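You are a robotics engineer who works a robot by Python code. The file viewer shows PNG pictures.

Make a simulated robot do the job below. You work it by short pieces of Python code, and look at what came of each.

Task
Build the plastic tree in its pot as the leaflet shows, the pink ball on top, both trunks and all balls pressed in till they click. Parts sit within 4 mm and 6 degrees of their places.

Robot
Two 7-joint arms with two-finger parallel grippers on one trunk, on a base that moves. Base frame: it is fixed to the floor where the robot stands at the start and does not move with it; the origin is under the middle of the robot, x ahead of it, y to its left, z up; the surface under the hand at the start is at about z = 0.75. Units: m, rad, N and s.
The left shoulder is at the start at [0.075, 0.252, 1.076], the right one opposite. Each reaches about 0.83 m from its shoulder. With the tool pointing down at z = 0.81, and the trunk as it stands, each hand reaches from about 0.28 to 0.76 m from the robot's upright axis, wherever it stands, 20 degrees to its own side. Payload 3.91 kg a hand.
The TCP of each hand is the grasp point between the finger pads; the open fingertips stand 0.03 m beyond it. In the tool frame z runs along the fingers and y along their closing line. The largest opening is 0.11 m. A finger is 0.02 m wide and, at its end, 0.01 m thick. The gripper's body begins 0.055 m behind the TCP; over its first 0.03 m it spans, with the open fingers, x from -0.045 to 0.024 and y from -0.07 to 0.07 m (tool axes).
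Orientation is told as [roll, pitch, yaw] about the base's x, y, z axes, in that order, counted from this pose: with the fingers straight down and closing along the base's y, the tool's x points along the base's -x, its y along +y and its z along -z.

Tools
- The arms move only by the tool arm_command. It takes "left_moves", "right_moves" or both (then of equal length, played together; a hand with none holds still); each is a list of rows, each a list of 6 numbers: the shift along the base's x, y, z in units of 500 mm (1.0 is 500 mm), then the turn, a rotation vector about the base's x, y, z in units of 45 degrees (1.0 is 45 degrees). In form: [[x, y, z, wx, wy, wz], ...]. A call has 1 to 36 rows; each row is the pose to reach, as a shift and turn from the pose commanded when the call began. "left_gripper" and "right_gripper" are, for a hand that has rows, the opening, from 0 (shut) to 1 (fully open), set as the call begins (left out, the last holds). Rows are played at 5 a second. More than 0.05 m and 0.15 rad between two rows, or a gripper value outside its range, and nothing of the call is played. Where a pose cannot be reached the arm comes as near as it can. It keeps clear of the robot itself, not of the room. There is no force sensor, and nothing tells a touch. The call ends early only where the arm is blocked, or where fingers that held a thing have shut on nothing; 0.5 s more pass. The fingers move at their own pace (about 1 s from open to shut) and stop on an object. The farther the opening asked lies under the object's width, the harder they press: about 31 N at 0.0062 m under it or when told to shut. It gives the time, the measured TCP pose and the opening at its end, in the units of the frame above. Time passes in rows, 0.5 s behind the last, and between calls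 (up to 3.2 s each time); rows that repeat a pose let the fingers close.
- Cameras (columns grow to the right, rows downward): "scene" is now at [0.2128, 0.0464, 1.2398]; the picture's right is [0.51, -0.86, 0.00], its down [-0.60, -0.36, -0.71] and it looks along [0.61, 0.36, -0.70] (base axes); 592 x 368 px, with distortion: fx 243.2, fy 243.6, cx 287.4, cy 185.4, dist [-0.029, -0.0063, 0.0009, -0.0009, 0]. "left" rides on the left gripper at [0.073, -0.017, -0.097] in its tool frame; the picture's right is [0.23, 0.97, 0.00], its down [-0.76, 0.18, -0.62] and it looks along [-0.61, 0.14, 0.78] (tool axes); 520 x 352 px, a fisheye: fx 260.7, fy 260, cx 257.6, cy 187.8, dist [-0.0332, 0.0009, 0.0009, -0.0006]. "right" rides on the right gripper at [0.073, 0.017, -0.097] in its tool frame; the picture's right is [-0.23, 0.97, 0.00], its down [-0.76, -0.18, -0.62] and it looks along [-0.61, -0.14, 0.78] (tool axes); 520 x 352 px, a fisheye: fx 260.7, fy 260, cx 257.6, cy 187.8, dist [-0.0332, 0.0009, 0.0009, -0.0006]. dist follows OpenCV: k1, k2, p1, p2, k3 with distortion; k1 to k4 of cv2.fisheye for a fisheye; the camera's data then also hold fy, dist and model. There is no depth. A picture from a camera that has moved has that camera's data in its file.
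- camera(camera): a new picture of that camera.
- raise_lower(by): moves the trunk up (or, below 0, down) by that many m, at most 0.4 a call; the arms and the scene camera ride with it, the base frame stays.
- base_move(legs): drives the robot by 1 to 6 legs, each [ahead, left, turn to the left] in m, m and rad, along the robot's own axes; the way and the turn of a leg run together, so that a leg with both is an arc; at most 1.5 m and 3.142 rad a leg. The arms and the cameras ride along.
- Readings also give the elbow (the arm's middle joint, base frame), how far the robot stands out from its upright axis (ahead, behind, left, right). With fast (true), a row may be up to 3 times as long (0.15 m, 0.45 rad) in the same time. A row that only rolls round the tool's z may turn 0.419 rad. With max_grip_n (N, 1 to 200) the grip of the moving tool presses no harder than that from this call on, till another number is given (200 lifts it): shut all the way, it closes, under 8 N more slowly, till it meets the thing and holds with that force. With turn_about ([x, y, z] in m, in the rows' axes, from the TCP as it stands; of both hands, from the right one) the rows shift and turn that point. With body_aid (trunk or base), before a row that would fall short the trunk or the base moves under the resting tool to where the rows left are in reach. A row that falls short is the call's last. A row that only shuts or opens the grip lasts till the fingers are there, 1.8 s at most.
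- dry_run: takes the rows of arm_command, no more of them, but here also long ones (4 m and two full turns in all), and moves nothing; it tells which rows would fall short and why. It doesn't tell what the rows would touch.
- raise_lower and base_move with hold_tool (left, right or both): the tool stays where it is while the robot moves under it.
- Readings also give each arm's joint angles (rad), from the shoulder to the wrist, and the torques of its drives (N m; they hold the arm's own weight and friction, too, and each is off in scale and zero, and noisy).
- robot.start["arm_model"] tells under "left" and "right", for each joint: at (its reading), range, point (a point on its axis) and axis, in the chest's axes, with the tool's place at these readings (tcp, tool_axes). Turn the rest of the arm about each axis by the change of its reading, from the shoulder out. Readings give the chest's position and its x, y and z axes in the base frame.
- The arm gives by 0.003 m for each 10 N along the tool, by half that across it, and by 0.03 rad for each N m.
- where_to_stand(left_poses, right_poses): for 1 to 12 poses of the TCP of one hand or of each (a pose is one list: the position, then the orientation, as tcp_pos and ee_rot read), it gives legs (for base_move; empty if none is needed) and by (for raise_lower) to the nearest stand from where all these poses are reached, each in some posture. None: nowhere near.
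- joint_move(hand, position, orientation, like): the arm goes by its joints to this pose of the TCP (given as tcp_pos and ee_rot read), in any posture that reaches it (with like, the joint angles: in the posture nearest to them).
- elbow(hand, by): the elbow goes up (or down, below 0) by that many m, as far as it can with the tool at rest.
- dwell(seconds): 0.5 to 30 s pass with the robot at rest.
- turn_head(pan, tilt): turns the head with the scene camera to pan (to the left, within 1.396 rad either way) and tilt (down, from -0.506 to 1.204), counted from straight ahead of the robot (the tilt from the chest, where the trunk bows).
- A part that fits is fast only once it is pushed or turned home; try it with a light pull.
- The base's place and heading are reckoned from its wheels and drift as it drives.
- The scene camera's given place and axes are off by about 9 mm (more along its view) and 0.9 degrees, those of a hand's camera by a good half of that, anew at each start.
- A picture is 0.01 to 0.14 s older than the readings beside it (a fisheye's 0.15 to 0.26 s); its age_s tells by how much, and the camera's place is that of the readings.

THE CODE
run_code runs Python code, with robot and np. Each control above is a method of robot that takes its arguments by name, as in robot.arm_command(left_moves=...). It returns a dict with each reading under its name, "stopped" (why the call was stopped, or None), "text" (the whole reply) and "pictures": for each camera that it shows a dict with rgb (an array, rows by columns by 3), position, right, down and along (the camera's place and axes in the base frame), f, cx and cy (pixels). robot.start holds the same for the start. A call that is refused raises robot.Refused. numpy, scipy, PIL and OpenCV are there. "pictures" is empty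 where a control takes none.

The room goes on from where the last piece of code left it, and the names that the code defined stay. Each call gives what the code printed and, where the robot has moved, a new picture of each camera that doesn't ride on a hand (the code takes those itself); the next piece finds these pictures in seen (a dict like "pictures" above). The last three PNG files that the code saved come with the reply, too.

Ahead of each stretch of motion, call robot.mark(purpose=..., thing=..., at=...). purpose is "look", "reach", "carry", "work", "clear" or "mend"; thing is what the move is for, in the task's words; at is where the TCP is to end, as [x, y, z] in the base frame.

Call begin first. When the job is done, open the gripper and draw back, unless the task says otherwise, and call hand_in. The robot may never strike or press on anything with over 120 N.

Request:
begin()

```text
The code runs in /workdir/runs/start0.
time: 0.0
left_tcp_pos: [0.3699, 0.4486, 1.1215]
left_ee_rot: [-0.001, 0.0, 0.002]
left_width: 0.11
left_joint angles: [0.63, 2.002, 0.335, 1.887, 2.126, -1.799, 0.438]
left_joint torques: [7.62, 7.92, 7.65, -3.48, 0.08, -0.01, -0.01]
left_elbow: [0.0892, 0.5506, 1.2275]
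right_tcp_pos: [0.4987, -0.0139, 1.0968]
right_ee_rot: [0.001, 0.0, -0.002]
right_width: 0.11
right_joint angles: [2.368, 0.166, -1.262, 1.393, -1.375, 1.951, -1.838]
right_joint torques: [18.34, 2.46, 7.28, -2.18, 0.01, -0.3, 0.38]
right_elbow: [0.3948, -0.2806, 1.1693]
trunk travel left (down, up): [-0.34, 0.174]
robot x, y, heading: [0.0036, 0.001, -0.0]
stands out: [0.544, 0.308, 0.627, 0.351]
chest position: [0.0579, -0.0002, 1.0862]
chest axes: [[0.8539, 0.0, -0.5205], [0.0, 1.0, 0.0], [0.5205, 0.0, 0.8539]]
head pan, tilt: [0.536, 0.777]
at 0 s; pictures: scene
```

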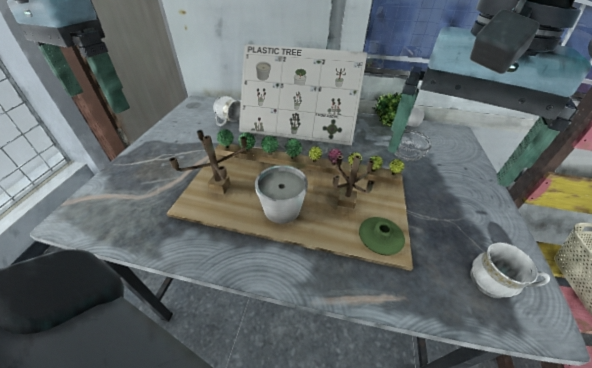

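```python
import cv2, json
from PIL import Image
print(robot.start.keys())
print(robot.start['arm_model'])
P={}
for c in ['scene','left','right']:
    r=robot.camera(camera=c)
    p=r['pictures'][c]; P[c]=p
    print(c,{k:v for k,v in p.items() if k!='rgb'})
def save(p,name,s=2,box=None):
    im=p['rgb'] if isinstance(p,dict) else p
    if box: im=im[box[1]:box[3],box[0]:box[2]]
    im=cv2.resize(np.ascontiguousarray(im),None,fx=s,fy=s,interpolation=cv2.INTER_CUBIC)
    Image.fromarray(im).save(name)
save(P['scene'],'scene.png',5,(150,30,430,280))
save(P['left'],'left.png',2)
save(P['right'],'right.png',2)
```

```text
dict_keys(['stopped', 'text', 'time', 'left_tcp_pos', 'left_ee_rot', 'left_width', 'left_joint angles', 'left_joint torques', 'left_elbow', 'right_tcp_pos', 'right_ee_rot', 'right_width', 'right_joint angles', 'right_joint torques', 'right_elbow', 'trunk travel left (down, up)', 'robot x, y, heading', 'stands out', 'chest position', 'chest axes', 'head pan, tilt', 'pictures', 'arm_model'])
{'left': {'at': [0.63059, 2.00207, 0.33423, 1.88688, 2.12564, -1.79978, 0.4379], 'range': [[-1.15192, 2.96706], [-0.40143, 2.56563], [-2.56563, 2.56563], [0.03491, 2.51327], [-2.86234, 2.86234], [-2.00713, 2.00713], [-3.00197, 3.00197]], 'point': [[0.02, 0.182, 0.0], [0.02, 0.252, 0.0], [-0.0046, 0.3427, 0.0337], [-0.0444, 0.5502, 0.1363], [0.0164, 0.5342, 0.2176], [0.149, 0.448, 0.354], [0.1777, 0.448, 0.3071]], 'axis': [[0.0, -1.0, 0.0], [0.8077, 0.0, 0.5896], [0.2465, -0.9084, -0.3377], [0.7709, 0.395, -0.4997], [-0.6348, 0.4128, -0.6532], [-0.3622, -0.9057, -0.2203], [-0.5205, 0.0005, 0.8538]], 'slides': [False, False, False, False, False, False, False], 'tcp': [0.2479, 0.4479, 0.1918], 'tool_axes': [[-0.8538, -0.0001, -0.5205], [0.0002, 1.0, -0.0004], [0.5205, -0.0005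, -0.8538]]}, 'right': {'at': [2.36771, 0.16563, -1.26205, 1.3933, -1.37532, 1.95058, -1.83783], 'range': [[-1.15192, 2.96706], [-0.40143, 2.56563], [-2.56563, 2.56563], [0.03491, 2.51327], [-2.86234, 2.86234], [-2.00713, 2.00713], [-3.00197, 3.00197]], 'point': [[0.02, -0.182, 0.0], [0.02, -0.252, 0.0], [0.0888, -0.2685, 0.0704], [0.2462, -0.2787, 0.2445], [0.2687, -0.2005, 0.3073], [0.272, -0.0133, 0.4001], [0.3006, -0.0133, 0.3531]], 'axis': [[0.0, -1.0, 0.0], [0.7153, 0.0, -0.6989], [0.6893, -0.1649, 0.7055], [-0.7165, -0.2997, 0.63], [0.0159, 0.8958, 0.4441], [-0.8233, 0.2638, -0.5026], [0.5211, 0.0, -0.8535]], 'slides': [False, False, False, False, False, False, False], 'tcp': [0.371, -0.0133, 0.2379], 'tool_axes': [[-0.8535, -0.0001, -0.5211], [-0.0001, 1.0, -0.0001], [0.5211, 0.0, -0.8535]]}}
scene {'position': array([0.2128, 0.0464, 1.2398]), 'right': array([ 0.5105, -0.8599,  0.    ]), 'down': array([-0.6029, -0.3579, -0.713 ]), 'along': array([ 0.6131,  0.364 , -0.7012]), 'f': 243.2, 'cx': 287.4, 'cy': 185.4, 'fy': 243.6, 'dist': array([-0.029 , -0.0063,  0.0009, -0.0009,  0.    ]), 'model': 'radial', 'age_s': 0.028}
left {'position': array([0.2965, 0.4304, 1.2189]), 'right': array([-2.278e-01,  9.737e-01, -5.000e-04]), 'down': array([0.7621, 0.1786, 0.6225]), 'along': array([ 0.6061,  0.1415, -0.7827]), 'f': 260.7, 'cx': 257.6, 'cy': 187.8, 'fy': 260.0, 'dist': array([-0.0332,  0.0009,  0.0009, -0.0006]), 'model': 'fisheye', 'age_s': 0.177}
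right {'position': array([0.4242, 0.0026, 1.1961]), 'right': array([2.265e-01, 9.740e-01, 2.000e-04]), 'down': array([ 0.7611, -0.177 ,  0.624 ]), 'along': array([ 0.6079, -0.1412, -0.7814]), 'f': 260.7, 'cx': 257.6, 'cy': 187.8, 'fy': 260.0, 'dist': array([-0.0332,  0.0009,  0.0009, -0.0006]), 'model': 'fisheye', 'age_s': 0.174}
at 0 s; pictures: scene.png, left.png, right.png
```

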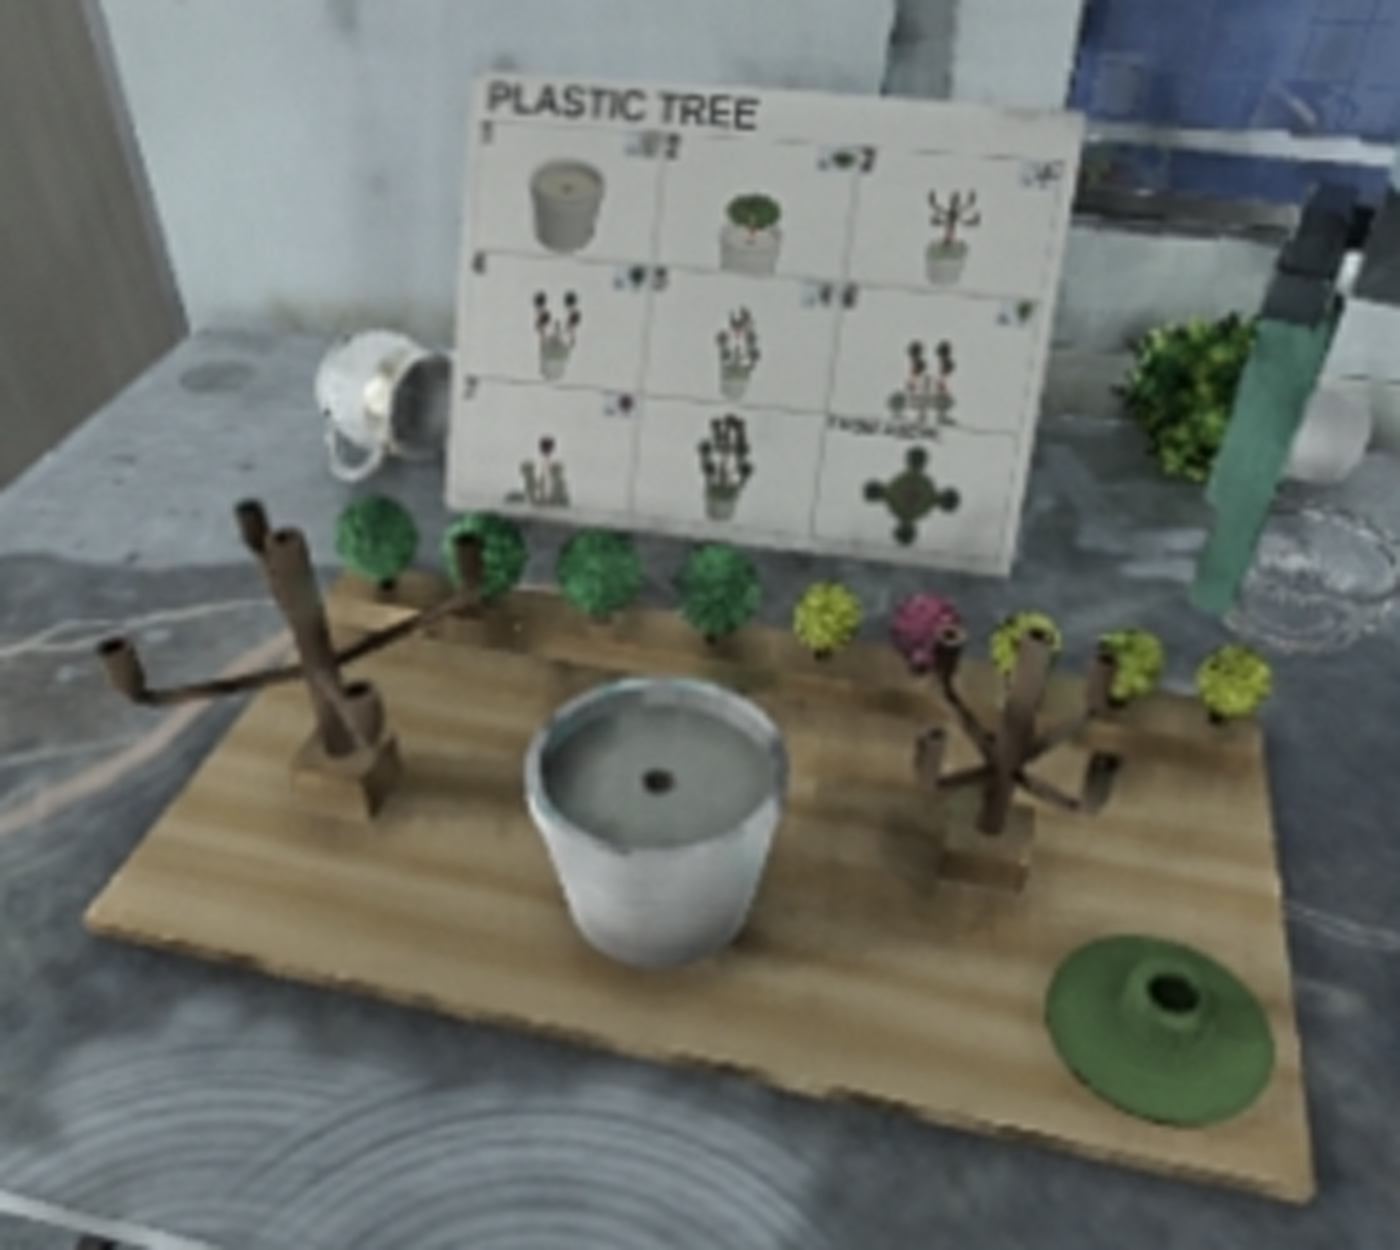

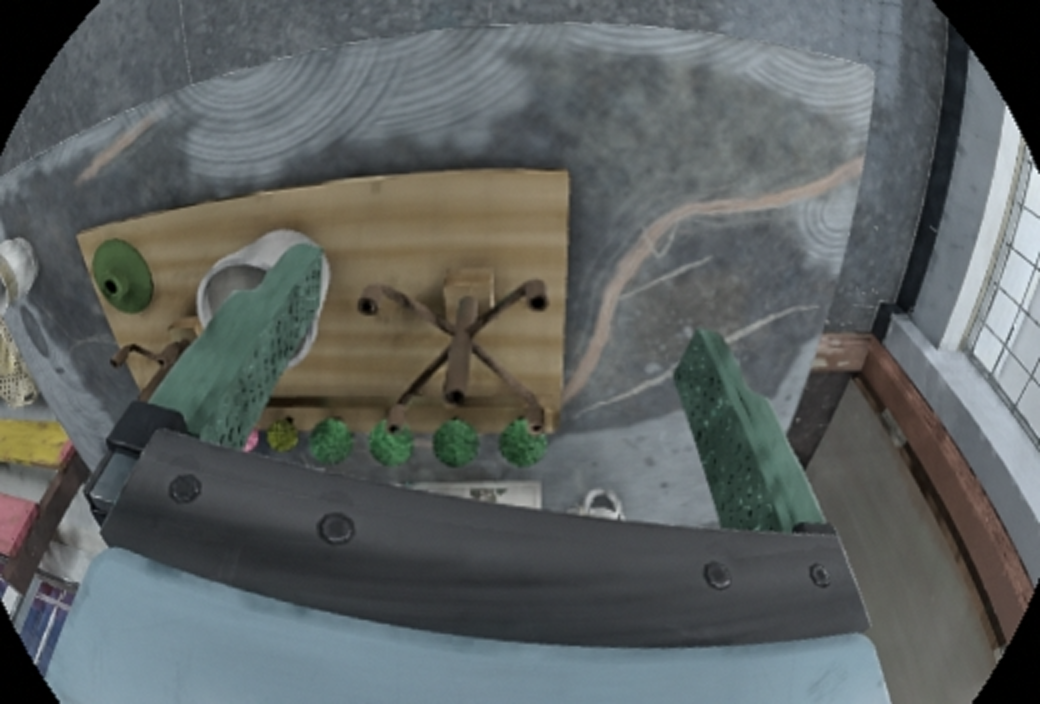

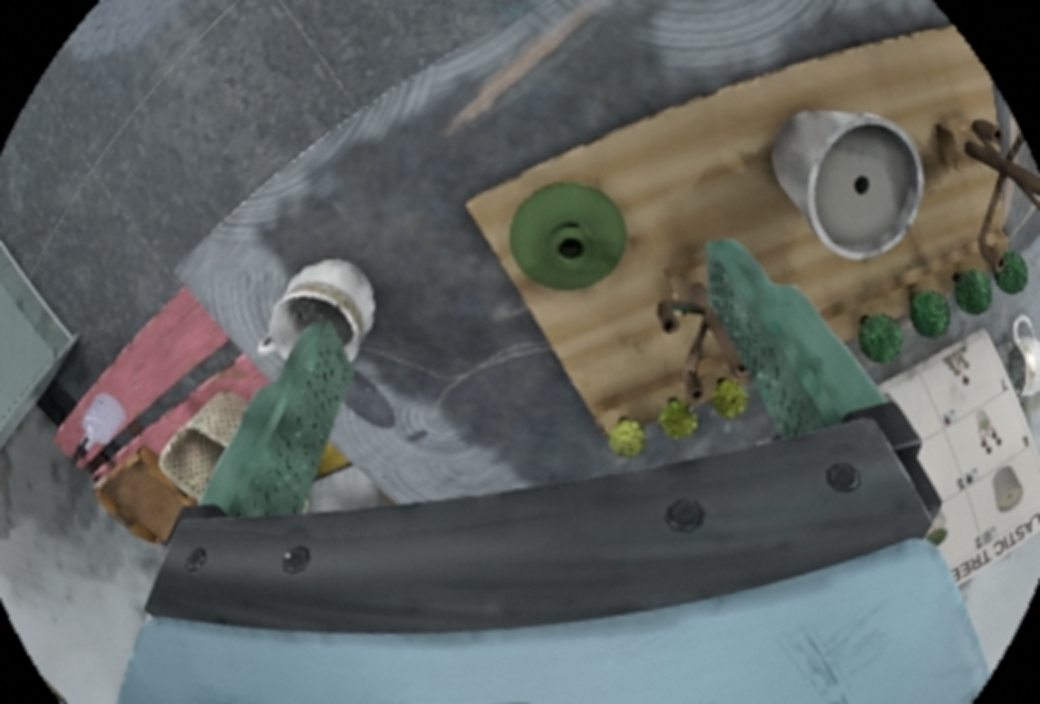

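```python
from scipy.spatial.transform import Rotation as Rot
def KD(p):
    return np.array([[p['f'],0,p['cx']],[0,p['fy'],p['cy']],[0,0,1.]]), np.array(p['dist'],float)
def RC(p): return np.stack([p['right'],p['down'],p['along']],1)
def ray(p,uv):
    K,D=KD(p); uv=np.array(uv,float).reshape(-1,1,2)
    if p['model']=='fisheye': n=cv2.fisheye.undistortPoints(uv,K,D)
    else: n=cv2.undistortPointsIter(uv,K,D,None,None,(3,100,1e-9))
    n=n.reshape(-1,2); d=np.c_[n,np.ones(len(n))]@RC(p).T
    d/=np.linalg.norm(d,axis=1)[:,None]
    return d[0] if len(d)==1 else d
def proj(p,X):
    K,D=KD(p); X=np.array(X,float).reshape(-1,3); c=(X-p['position'])@RC(p)
    if p['model']=='fisheye':
        r=np.hypot(c[:,0],c[:,1]); th=np.arctan2(r,c[:,2]); t2=th*th
        td=th*(1+D[0]*t2+D[1]*t2**2+D[2]*t2**3+D[3]*t2**4)
        uv=np.c_[K[0,0]*td*c[:,0]/np.maximum(r,1e-12)+K[0,2],K[1,1]*td*c[:,1]/np.maximum(r,1e-12)+K[1,2]]
    else: uv=cv2.projectPoints(c.reshape(-1,1,3),np.zeros(3),np.zeros(3),K,D)[0].reshape(-1,2)
    return uv[0] if len(uv)==1 else uv
def onz(p,uv,z):
    d=ray(p,uv); return p['position']+d*((z-p['position'][2])/d[...,2])[...,None]
def tri(obs):
    A=np.zeros((3,3));b=np.zeros(3)
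    for p,uv in obs:
        d=ray(p,uv);M=np.eye(3)-np.outer(d,d);A+=M;b+=M@p['position']
    X=np.linalg.solve(A,b)
    return X,[np.round(proj(p,X)-uv,1) for p,uv in obs]
def cam(c,n=1):
    ims=[]
    for i in range(n):
        p=robot.camera(camera=c)['pictures'][c]; ims.append(p['rgb'].astype(float))
    p=dict(p); p['rgb']=np.clip(np.mean(ims,0)+.5,0,255).astype(np.uint8); p['sd']=np.std(ims,0).mean()
    return p
def zoom(p,name,box,s=6,step=10,pts=None,gain=1.0,gamma=1.0):
    im=p['rgb'] if isinstance(p,dict) else p
    x0,y0,x1,y1=[int(v) for v in box]
    x0=max(x0,0);y0=max(y0,0);x1=min(x1,im.shape[1]);y1=min(y1,im.shape[0])
    im=im[y0:y1,x0:x1].astype(float)/255
    im=np.clip((im*gain)**gamma*255,0,255).astype(np.uint8)
    im=cv2.resize(np.ascontiguousarray(im),None,fx=s,fy=s,interpolation=cv2.INTER_CUBIC)
    f=lambda u,o:int(round((u-o+.5)*s-.5))
    if step:
        for u in range(-(-x0//step)*step,x1,step):
            cv2.line(im,(f(u,x0),0),(f(u,x0),8),(255,255,0),1); cv2.putText(im,str(u),(f(u,x0)-12,20),0,.38,(255,255,0),1)
        for v in range(-(-y0//step)*step,y1,step):
            cv2.line(im,(0,f(v,y0)),(8,f(v,y0)),(255,255,0),1); cv2.putText(im,str(v),(10,f(v,y0)+4),0,.38,(255,255,0),1)
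        for u in range(-(-x0//step)*step,x1,step):
            for v in range(-(-y0//step)*step,y1,step):
                cv2.circle(im,(f(u,x0),f(v,y0)),1,(255,255,0),-1)
    if pts is not None:
        for u,v in np.array(pts).reshape(-1,2):
            if abs(u)<2000 and abs(v)<2000: cv2.circle(im,(f(u,x0),f(v,y0)),1 if len(np.array(pts).reshape(-1,2))>30 else 2,(255,0,0),-1)
    if name: Image.fromarray(im).save(name)
    return im
S0=cam('scene',12);L0=cam('left',8);R0=cam('right',8)
print(S0['sd'],L0['sd'],R0['sd'])
zoom(S0,'a.png',(232,38,372,150),9,0)
zoom(np.ascontiguousarray(R0['rgb'][::-1,::-1]),'b.png',(0,50,100,200),8,0)
```

```text
0.7211904367409417 4.3694726295657675 3.7249231081093073
at 0 s; pictures: a.png, b.png
```

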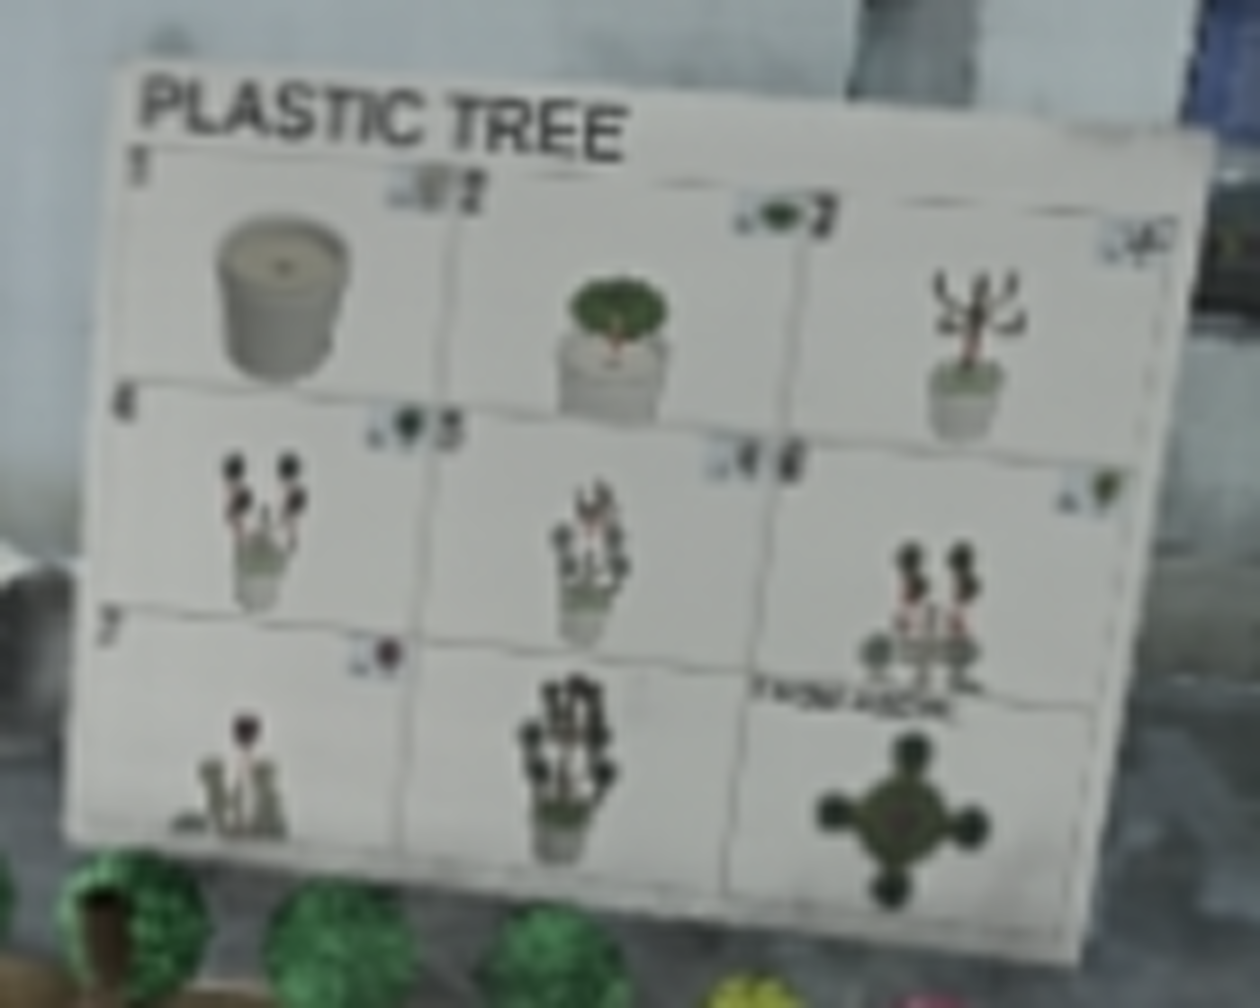

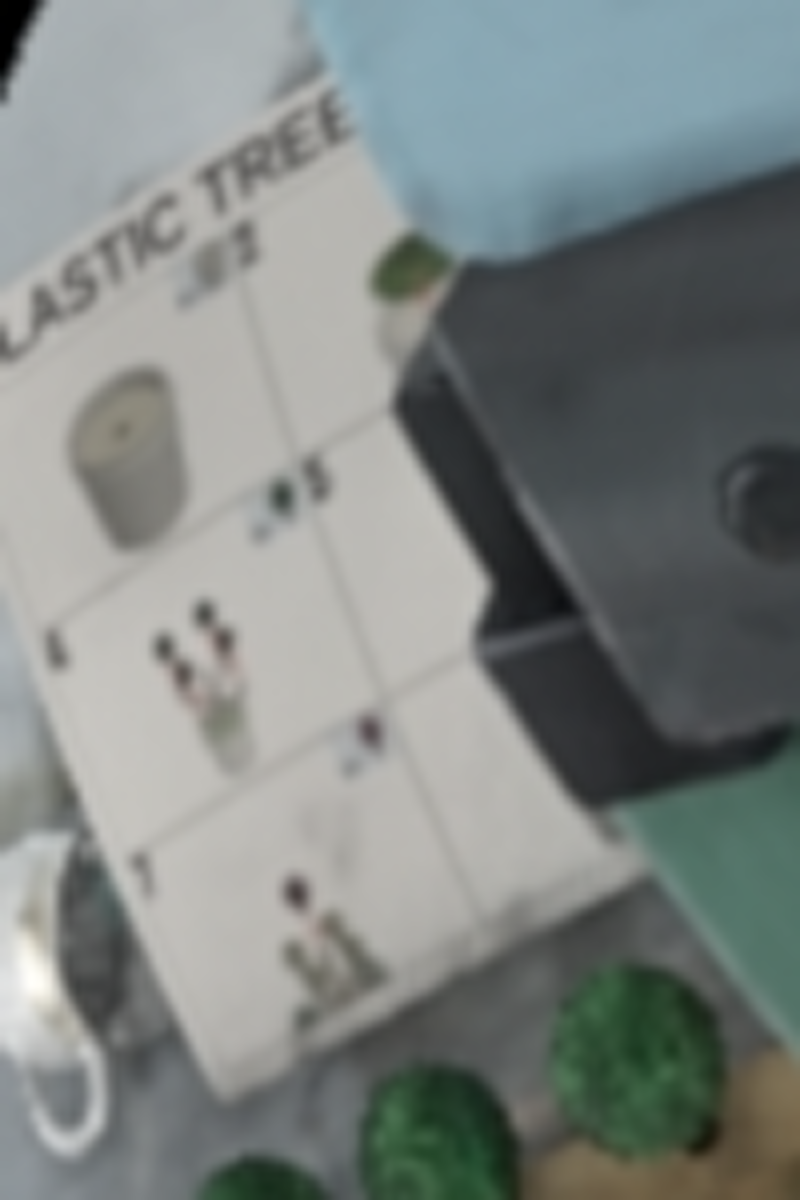

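```python
zoom(S0,'a.png',(160,115,320,235),8)
zoom(L0,'b.png',(130,110,300,245),7)
zoom(R0,'c.png',(370,30,520,200),6)
```

```text
at 0 s; pictures: a.png, b.png, c.png
```

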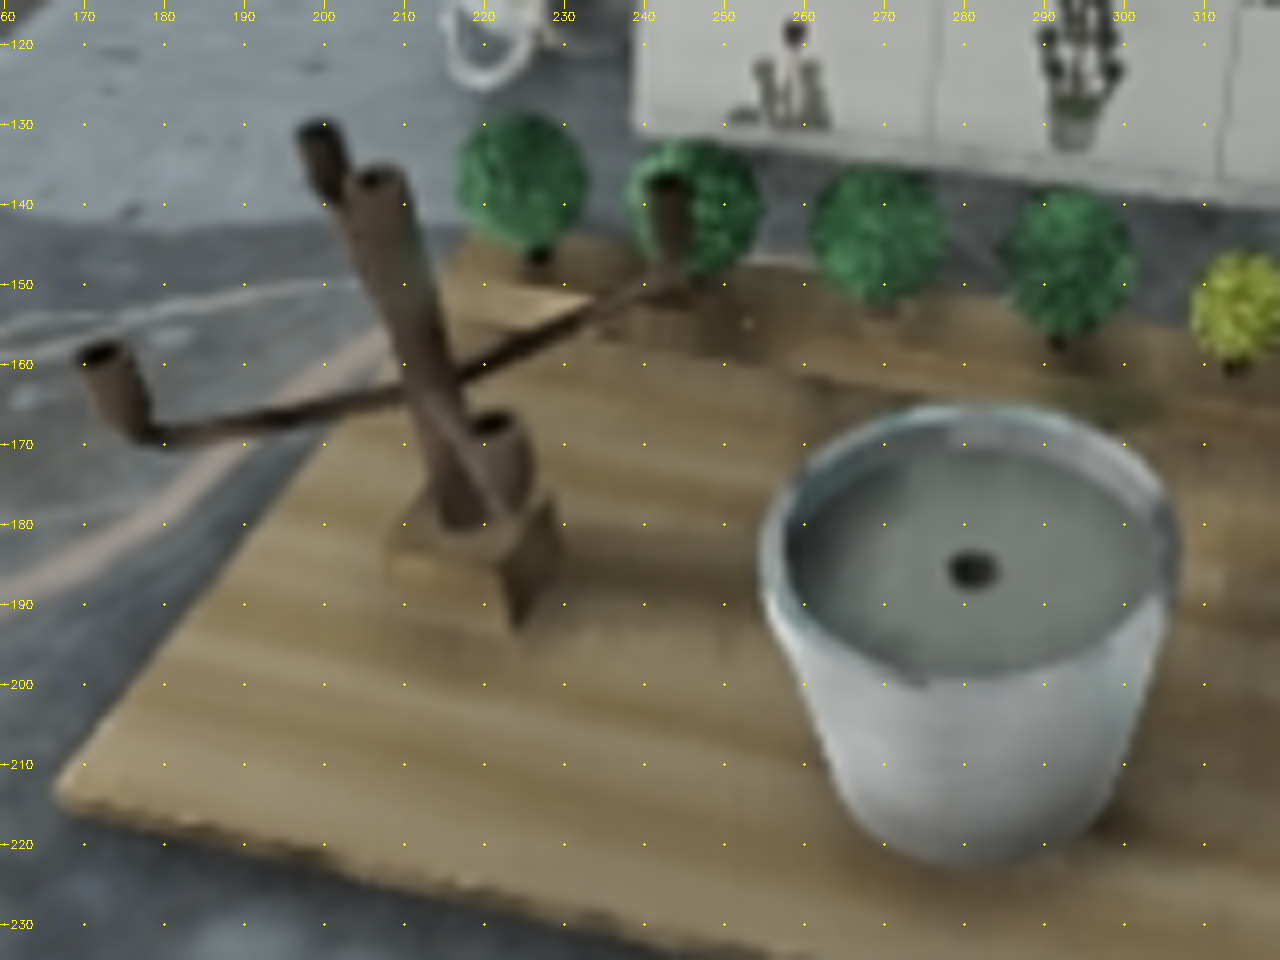

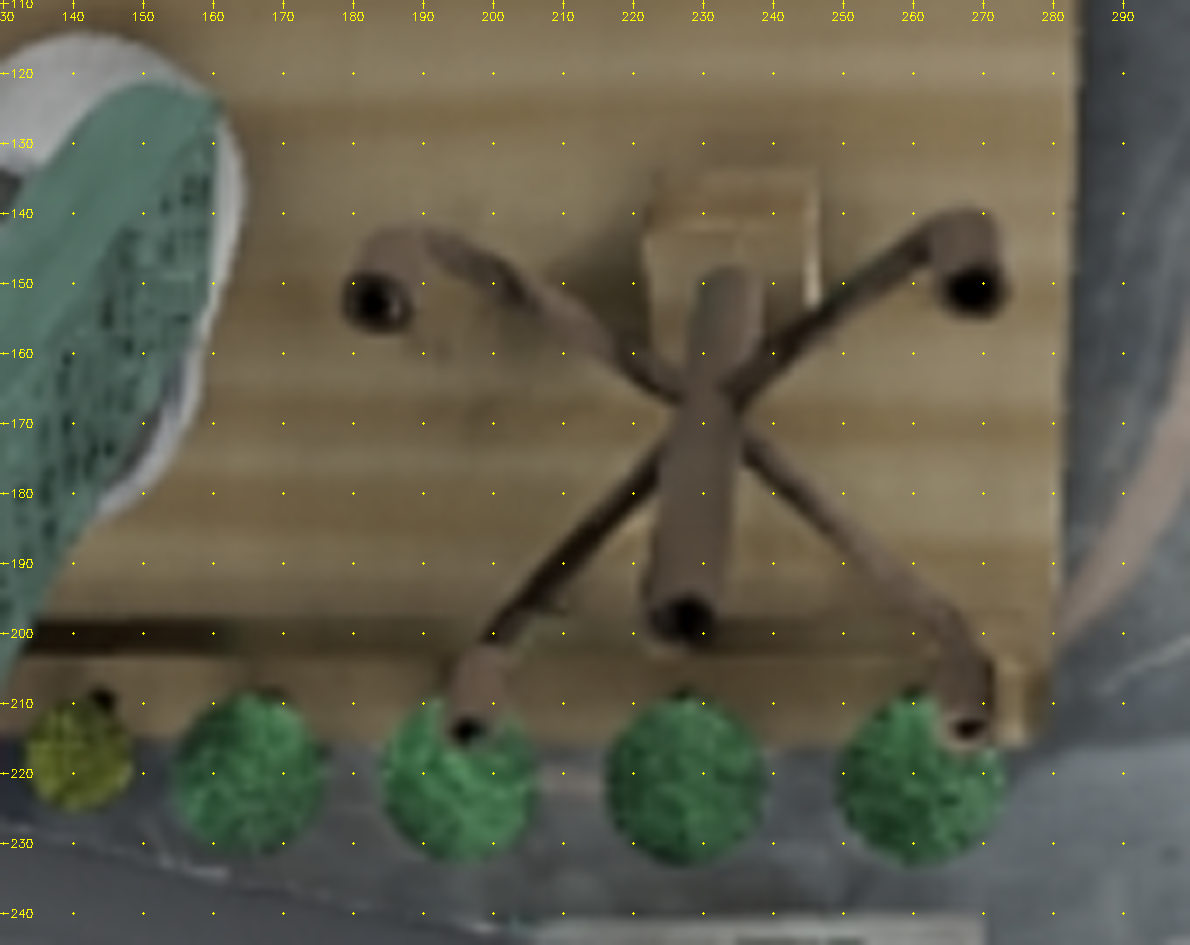

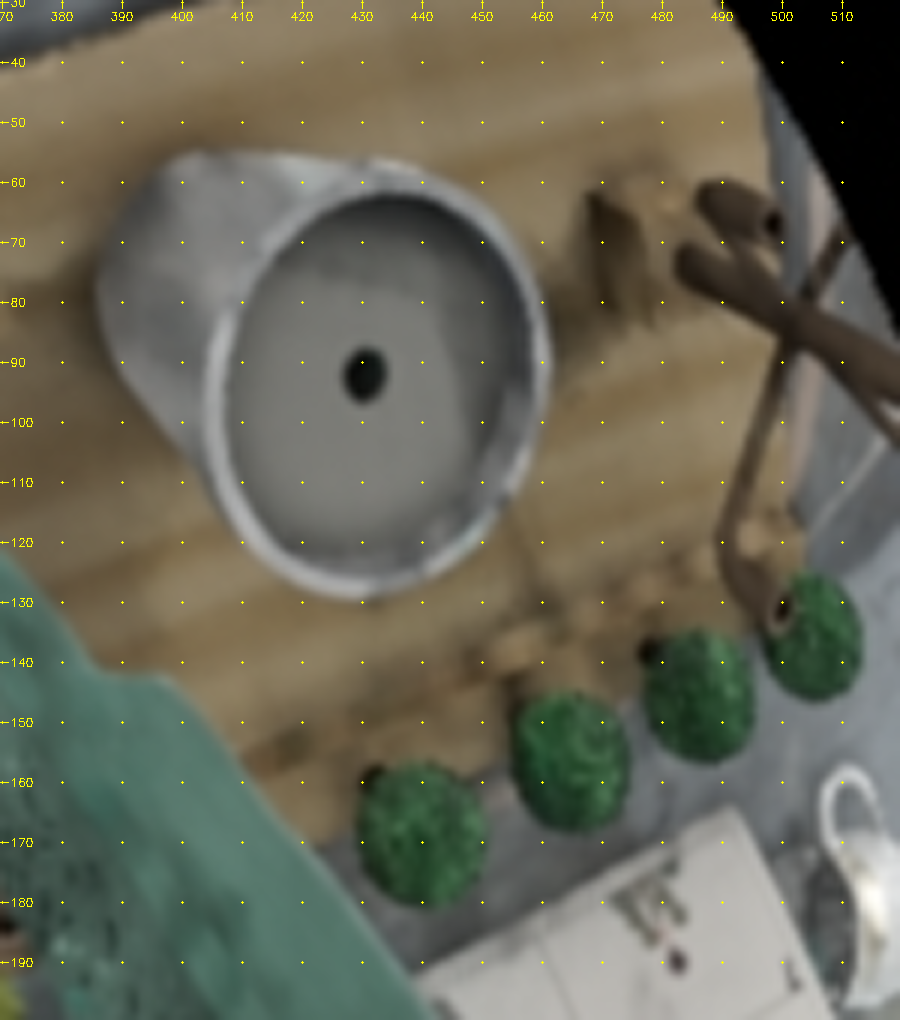

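```python
zoom(S0,'a.png',(295,135,425,275),8)
zoom(L0,'b.png',(25,100,165,245),7)
zoom(R0,'c.png',(225,80,395,240),6)
```

```text
at 0 s; pictures: a.png, b.png, c.png
```

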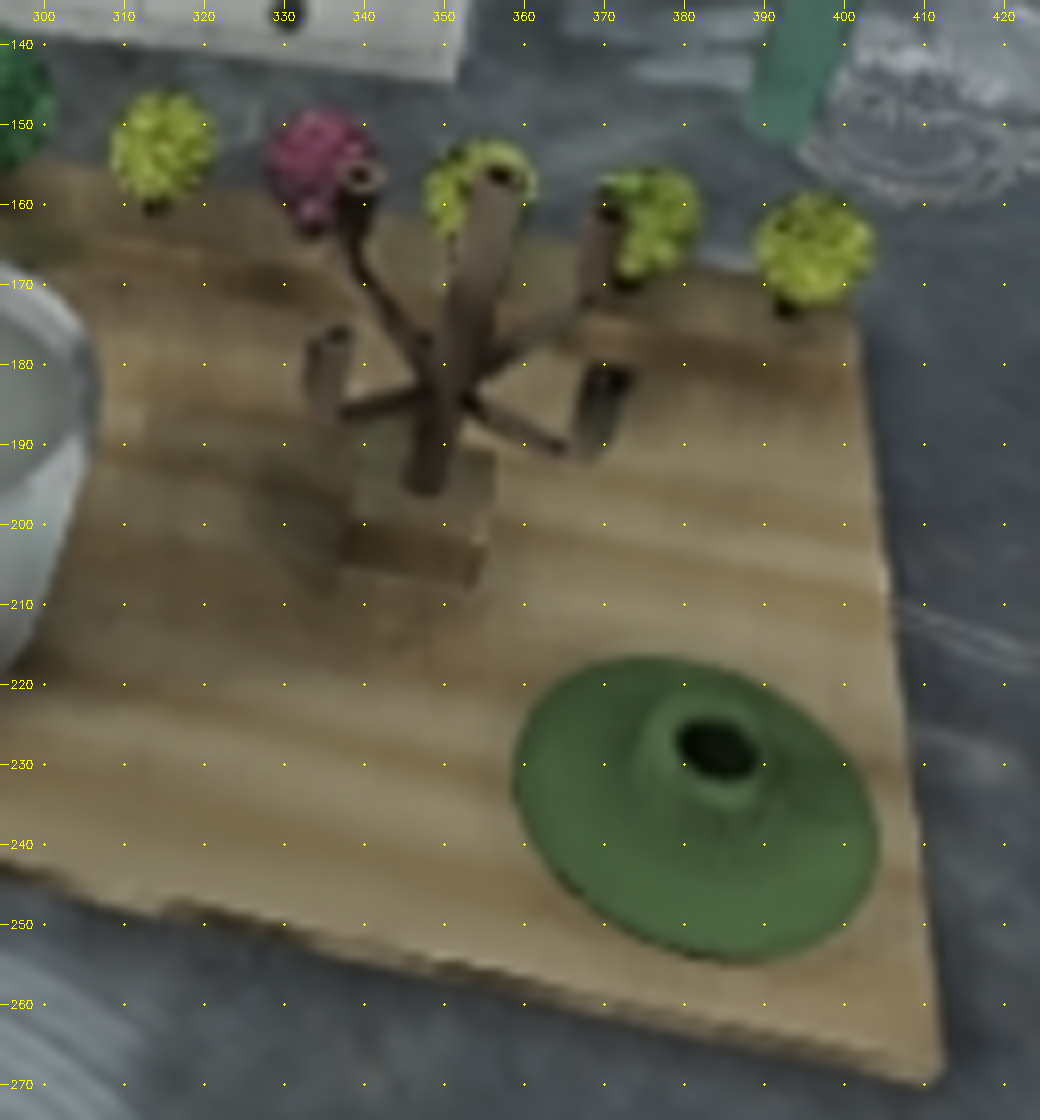

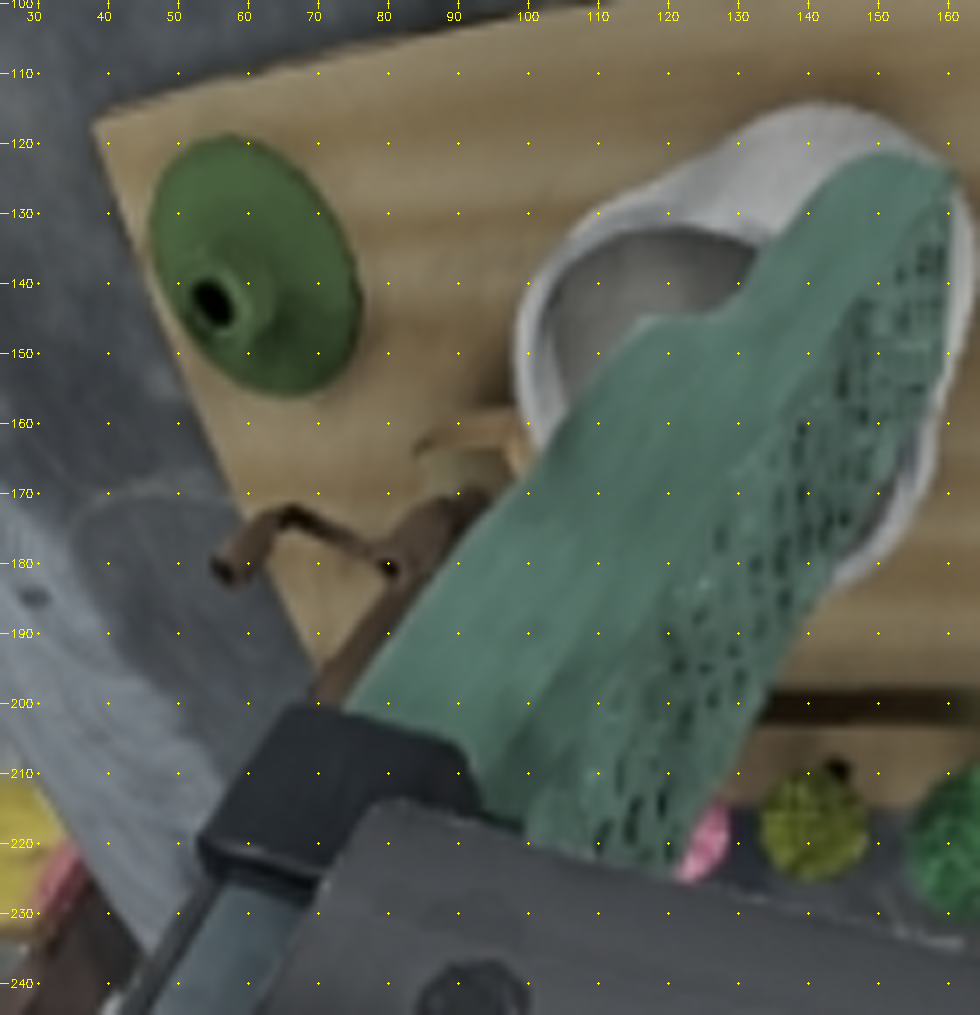

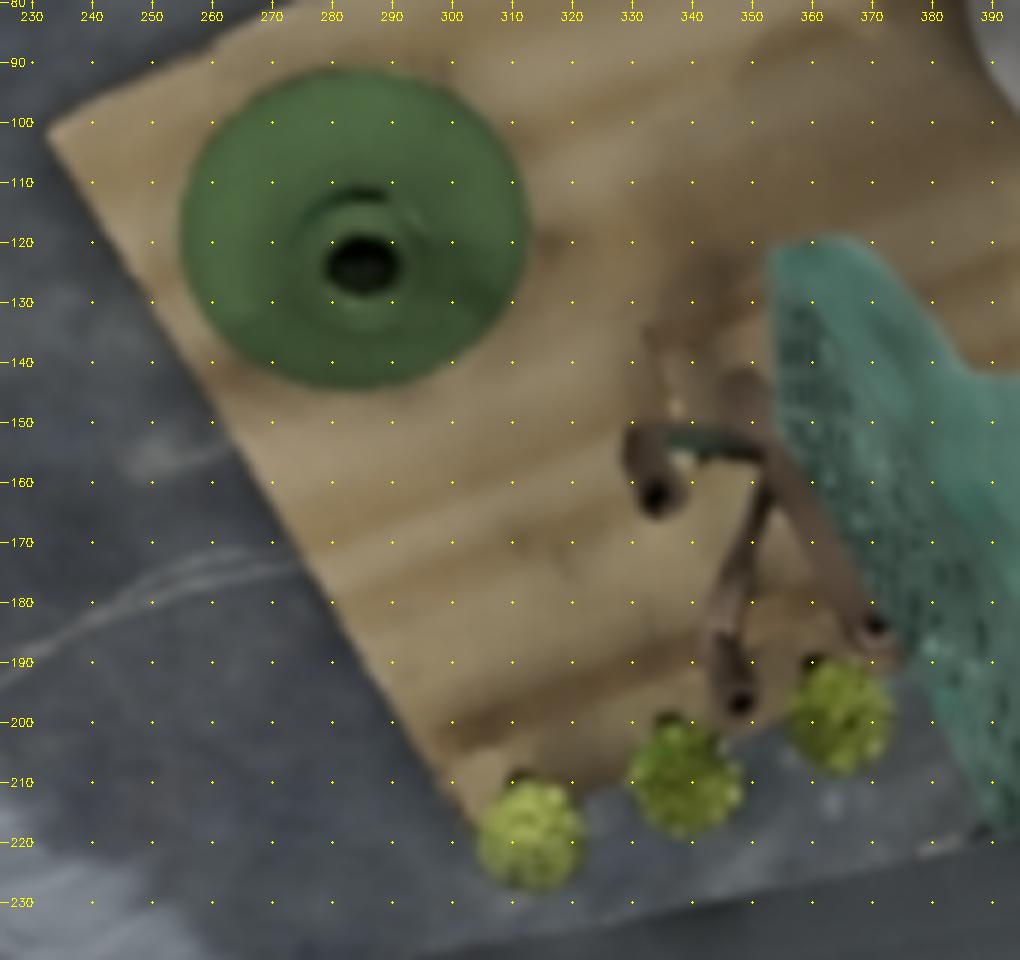

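```python
from scipy.optimize import least_squares
np.set_printoptions(precision=4,suppress=True,linewidth=160)
S0['cam']='scene';L0['cam']='left';R0['cam']='right'
V={'S0':S0,'L0':L0,'R0':R0}
OB={
'pot':{'S0':(281.0,185.6),'R0':(430.5,92.1)},
'disc':{'S0':(384.1,228.0),'R0':(285.0,123.9),'L0':(55.0,142.9)},
'T1c':{'S0':(206.2,136.8),'L0':(227.5,197.8)},
'T1a':{'S0':(171.9,158.8),'L0':(268.5,150.5)},
'T1b':{'S0':(221.0,167.4),'L0':(183.0,152.7),'R0':(498.6,66.6)},
'T1d':{'S0':(243.0,137.3),'L0':(196.2,213.9),'R0':(500.0,131.2)},
'T1e':{'S0':(199.2,130.8),'L0':(267.9,213.5)},
'T2c':{'S0':(357.0,156.3),'R0':(370.6,184.0)},
'T2a':{'S0':(371.3,182.0),'R0':(334.2,162.4),'L0':(57.0,181.4)},
'T2b':{'S0':(371.0,161.2),'R0':(348.0,196.7)},
'T2d':{'S0':(336.6,176.2),'L0':(80.3,180.8)},
'D1':{'S0':(224.6,137.0),'L0':(261.0,221.0),'R0':(505.2,136.0)},
'D2':{'S0':(246.3,140.4),'L0':(227.6,221.0),'R0':(486.2,145.8)},
'D3':{'S0':(269.3,143.7),'L0':(195.3,220.8),'R0':(464.7,156.5)},
'D4':{'S0':(293.0,147.2),'L0':(165.2,220.2),'R0':(439.9,168.8)},
'Y1':{'S0':(315.0,152.6),'L0':(140.8,217.6)},
'Y2':{'S0':(354.6,159.0),'R0':(365.0,199.2)},
'Y3':{'S0':(375.2,162.4),'R0':(339.0,209.7)},
'Y4':{'S0':(396.3,165.6),'R0':(313.4,219.0)},
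'B1':{'S0':(412.3,268.6),'R0':(232.4,102.0),'L0':(37.7,117.5)},
'B2':{'S0':(166.3,213.3),'L0':(284.5,86)},
}
CAMS=['scene','left','right']
CAL={c:np.zeros(6) for c in CAMS}
def corr(p,cal=None):
    c=(cal or CAL)[p['cam']]; q=dict(p); R=RC(p)
    U,_,Wt=np.linalg.svd(R);R=U@Wt
    q['position']=p['position']+R@c[:3]; R=R@Rot.from_rotvec(c[3:]).as_matrix()
    q['right'],q['down'],q['along']=R.T
    return q
SIG={'scene':np.r_[.005,.005,.008,[.009]*3],'left':np.r_[.003,.003,.004,[.005]*3],'right':np.r_[.003,.003,.004,[.005]*3]}
PT={}
def bundle(sig=0.35,verbose=True,extra=None):
    names=[n for n in OB if len(OB[n])>1]
    x0=np.r_[np.concatenate([CAL[c] for c in CAMS]),np.concatenate([tri([(corr(V[v]),uv) for v,uv in OB[n].items()])[0] for n in names])]
    byv={v:[(i,OB[n][v]) for i,n in enumerate(names) if v in OB[n]] for v in V}
    def res(x):
        cal={c:x[6*i:6*i+6] for i,c in enumerate(CAMS)}; X=x[18:].reshape(-1,3)
        r=[cal[c]/SIG[c] for c in CAMS]
        for v,l in byv.items():
            if l: r.append(((proj(corr(V[v],cal),X[[i for i,_ in l]])-np.array([u for _,u in l]))/sig).ravel())
        if extra: r.append(extra(dict(zip(names,X)),cal))
        return np.concatenate(r)
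    s=least_squares(res,x0,x_scale=1e-3,loss='soft_l1',f_scale=2)
    sd=np.sqrt(np.diag(np.linalg.inv(s.jac.T@s.jac)))
    for i,c in enumerate(CAMS):
        CAL[c]=s.x[6*i:6*i+6]
        if verbose: print(c,CAL[c],sd[6*i:6*i+6])
    for i,n in enumerate(names):
        PT[n]=s.x[18+3*i:21+3*i]
        if verbose: print(n,PT[n],np.round(sd[18+3*i:21+3*i]*1e3,1),{v:tuple(np.round(proj(corr(V[v]),PT[n])-uv,1).tolist()) for v,uv in OB[n].items()})
bundle()
```

```text
scene [ 0.009   0.0001 -0.0027  0.0139  0.0166  0.0152] [0.0035 0.0028 0.0033 0.0046 0.005  0.0042]
left [ 0.0004 -0.001  -0.0034 -0.0027  0.0009 -0.0087] [0.003  0.0023 0.0031 0.0041 0.0042 0.004 ]
right [ 0.0026 -0.0003  0.0019  0.0069 -0.0039  0.0022] [0.0029 0.0024 0.0031 0.0049 0.0043 0.0038]
pot [0.5648 0.2514 0.8498] [4.1 3.1 5.6] {'S0': (-0.0, -0.0), 'R0': (-0.0, -0.0)}
disc [0.6107 0.0079 0.7921] [4.6 3.6 6.2] {'S0': (-0.0, 0.3), 'R0': (0.0, -0.1), 'L0': (-0.1, 0.5)}
T1c [0.549  0.4445 0.9304] [3.9 3.4 4.5] {'S0': (-0.0, 0.1), 'L0': (-0.0, 0.1)}
T1a [0.4728 0.4877 0.901 ] [3.4 3.8 4.8] {'S0': (0.0, -0.1), 'L0': (0.0, -0.0)}
T1b [0.5035 0.3668 0.902 ] [3.4 3.  4.5] {'S0': (0.0, -0.1), 'L0': (0.0, -0.2), 'R0': (0.0, 0.1)}
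T1d [0.6235 0.3978 0.9026] [4.4 3.3 4.7] {'S0': (-0.2, -0.1), 'L0': (-0.0, -0.2), 'R0': (-0.1, 0.2)}
T1e [0.5926 0.5189 0.9018] [4.5 4.2 5. ] {'S0': (-0.0, 0.0), 'L0': (-0.0, 0.0)}
T2c [0.6712 0.1153 0.9144] [5.4 3.1 5.3] {'S0': (0.2, 0.3), 'R0': (0.3, 0.1)}
T2a [0.6481 0.0687 0.8769] [4.7 3.1 5.1] {'S0': (-0.2, 0.1), 'R0': (-0.1, 0.0), 'L0': (-0.1, 0.2)}
T2b [0.7212 0.0891 0.8777] [6.5 3.2 6.2] {'S0': (0.0, 0.0), 'R0': (0.0, 0.0)}
T2d [0.6289 0.1425 0.8771] [4.5 2.9 5. ] {'S0': (0.0, -0.0), 'L0': (0.0, -0.0)}
D1 [0.6912 0.5319 0.8242] [5.6 4.7 6. ] {'S0': (0.1, -0.1), 'L0': (0.0, 0.1), 'R0': (-0.1, -0.2)}
D2 [0.7103 0.461  0.8232] [5.6 4.  5.9] {'S0': (0.3, -0.1), 'L0': (0.1, 0.0), 'R0': (0.1, -0.1)}
D3 [0.7284 0.3894 0.8236] [5.7 3.5 5.8] {'S0': (-0.0, 0.1), 'L0': (-0.0, -0.1), 'R0': (0.0, 0.1)}
D4 [0.7475 0.3183 0.8237] [5.8 3.2 5.7] {'S0': (-0.1, 0.1), 'L0': (-0.0, 0.1), 'R0': (-0.1, -0.0)}
Y1 [0.7642 0.2532 0.8171] [6.1 3.1 6. ] {'S0': (0.0, -0.0), 'L0': (0.0, -0.0)}
Y2 [0.7955 0.1427 0.8151] [8.5 3.5 7.8] {'S0': (-0.2, -0.2), 'R0': (-0.2, -0.1)}
Y3 [0.8162 0.0869 0.81  ] [9.6 3.6 8.5] {'S0': (-0.1, -0.1), 'R0': (-0.1, -0.0)}
Y4 [0.8254 0.0302 0.814 ] [10.5  3.8  9.1] {'S0': (0.0, 0.0), 'R0': (0.0, 0.0)}
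B1 [ 0.5615 -0.0728  0.7626] [4.3 4.4 6.7] {'S0': (0.2, -0.3), 'R0': (0.0, -0.1), 'L0': (0.1, -0.3)}
B2 [0.4116 0.5064 0.7588] [3.4 4.2 6.3] {'S0': (-0.0, 0.0), 'L0': (-0.0, 0.0)}
at 0 s; pictures: none, as the robot has not moved
```

```python
s=corr(S0)
for uv in [(30,235),(200,282),(400,330),(540,360),(188,96),(470,128)]:
    print(uv,onz(s,uv,0.75))
print('leaflet',onz(s,(239,131),0.75),onz(s,(351,144.5),0.75))
print('chair')
for uv in [(60,250),(100,265),(122,290),(200,367),(0,270)]:
    print(uv,[onz(s,uv,z) for z in (0.45,0.6,0.8)])
print('legs',onz(s,(168,318),0),onz(s,(165,280),0),onz(s,(440,360),0))
ang=np.arctan2(-(PT['B2']-PT['B1'])[0],(PT['B2']-PT['B1'])[1]);print(ang)
zoom(S0,'a.png',(0,0,592,368),2,50,gamma=0.6)
zoom(L0,'b.png',(0,0,592,368),2,50,gamma=0.7)
yw=ang
Lp=[[*PT['D1'],0,0,yw],[*PT['D4'],0,0,yw],[*PT['T1c'],0,0,yw],[0.565,0.251,1.05,0,0,yw],[0.64,0.2,1.05,0,0,yw],[0.5,0.19,1.05,0,0,yw]]
Rp=[[*PT['Y1'],0,0,yw],[*PT['Y4'],0,0,yw],[*PT['disc'],0,0,yw],[0.565,0.251,1.2,0,0,yw],[0.61,0.27,1.17,0,0,yw]]
print(robot.where_to_stand(left_poses=[list(map(float,p)) for p in Lp],right_poses=[list(map(float,p)) for p in Rp])['text'])
print(robot.where_to_stand(left_poses=[list(map(float,p)) for p in Lp])['text'])
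print(robot.where_to_stand(right_poses=[list(map(float,p)) for p in Rp])['text'])
```

```text
(30, 235) [0.1917 0.7628 0.75  ]
(200, 282) [0.3219 0.3056 0.75  ]
(400, 330) [ 0.4327 -0.0768  0.75  ]
(540, 360) [ 0.4976 -0.3125  0.75  ]
(188, 96) [0.9708 1.0124 0.75  ]
(470, 128) [ 1.3146 -0.1849  0.75  ]
leaflet [0.8347 0.5989 0.75  ] [0.9587 0.1958 0.75  ]
chair
(60, 250) [array([0.2074, 1.0198, 0.45  ]), array([0.2089, 0.8337, 0.6   ]), array([0.211 , 0.5856, 0.8   ])]
(100, 265) [array([0.2515, 0.8246, 0.45  ]), array([0.2447, 0.6755, 0.6   ]), array([0.2356, 0.4767, 0.8   ])]
(122, 290) [array([0.2359, 0.6738, 0.45  ]), array([0.2321, 0.5533, 0.6   ]), array([0.227 , 0.3925, 0.8   ])]
(200, 367) [array([0.2102, 0.3024, 0.45  ]), array([0.2112, 0.2522, 0.6   ]), array([0.2126, 0.1853, 0.8   ])]
(0, 270) [array([0.0393, 1.1346, 0.45  ]), array([0.0727, 0.9268, 0.6   ]), array([0.1173, 0.6496, 0.8   ])]
legs [0.2752 0.7215 0.    ] [0.3987 0.8835 0.    ] [ 0.7251 -0.4321  0.    ]
0.2533166731609137
legs: [[0.225, 0.225, 0.0], [0.0, 0.0, 0.262]]
by: 0.1
legs: [[0.15, 0.075, 0.0]]
by: 0.0
legs: [[0.15, 0.225, 0.0], [0.0, 0.0, 0.524]]
by: 0.0
at 0 s; pictures: scene, a.png, b.png
```

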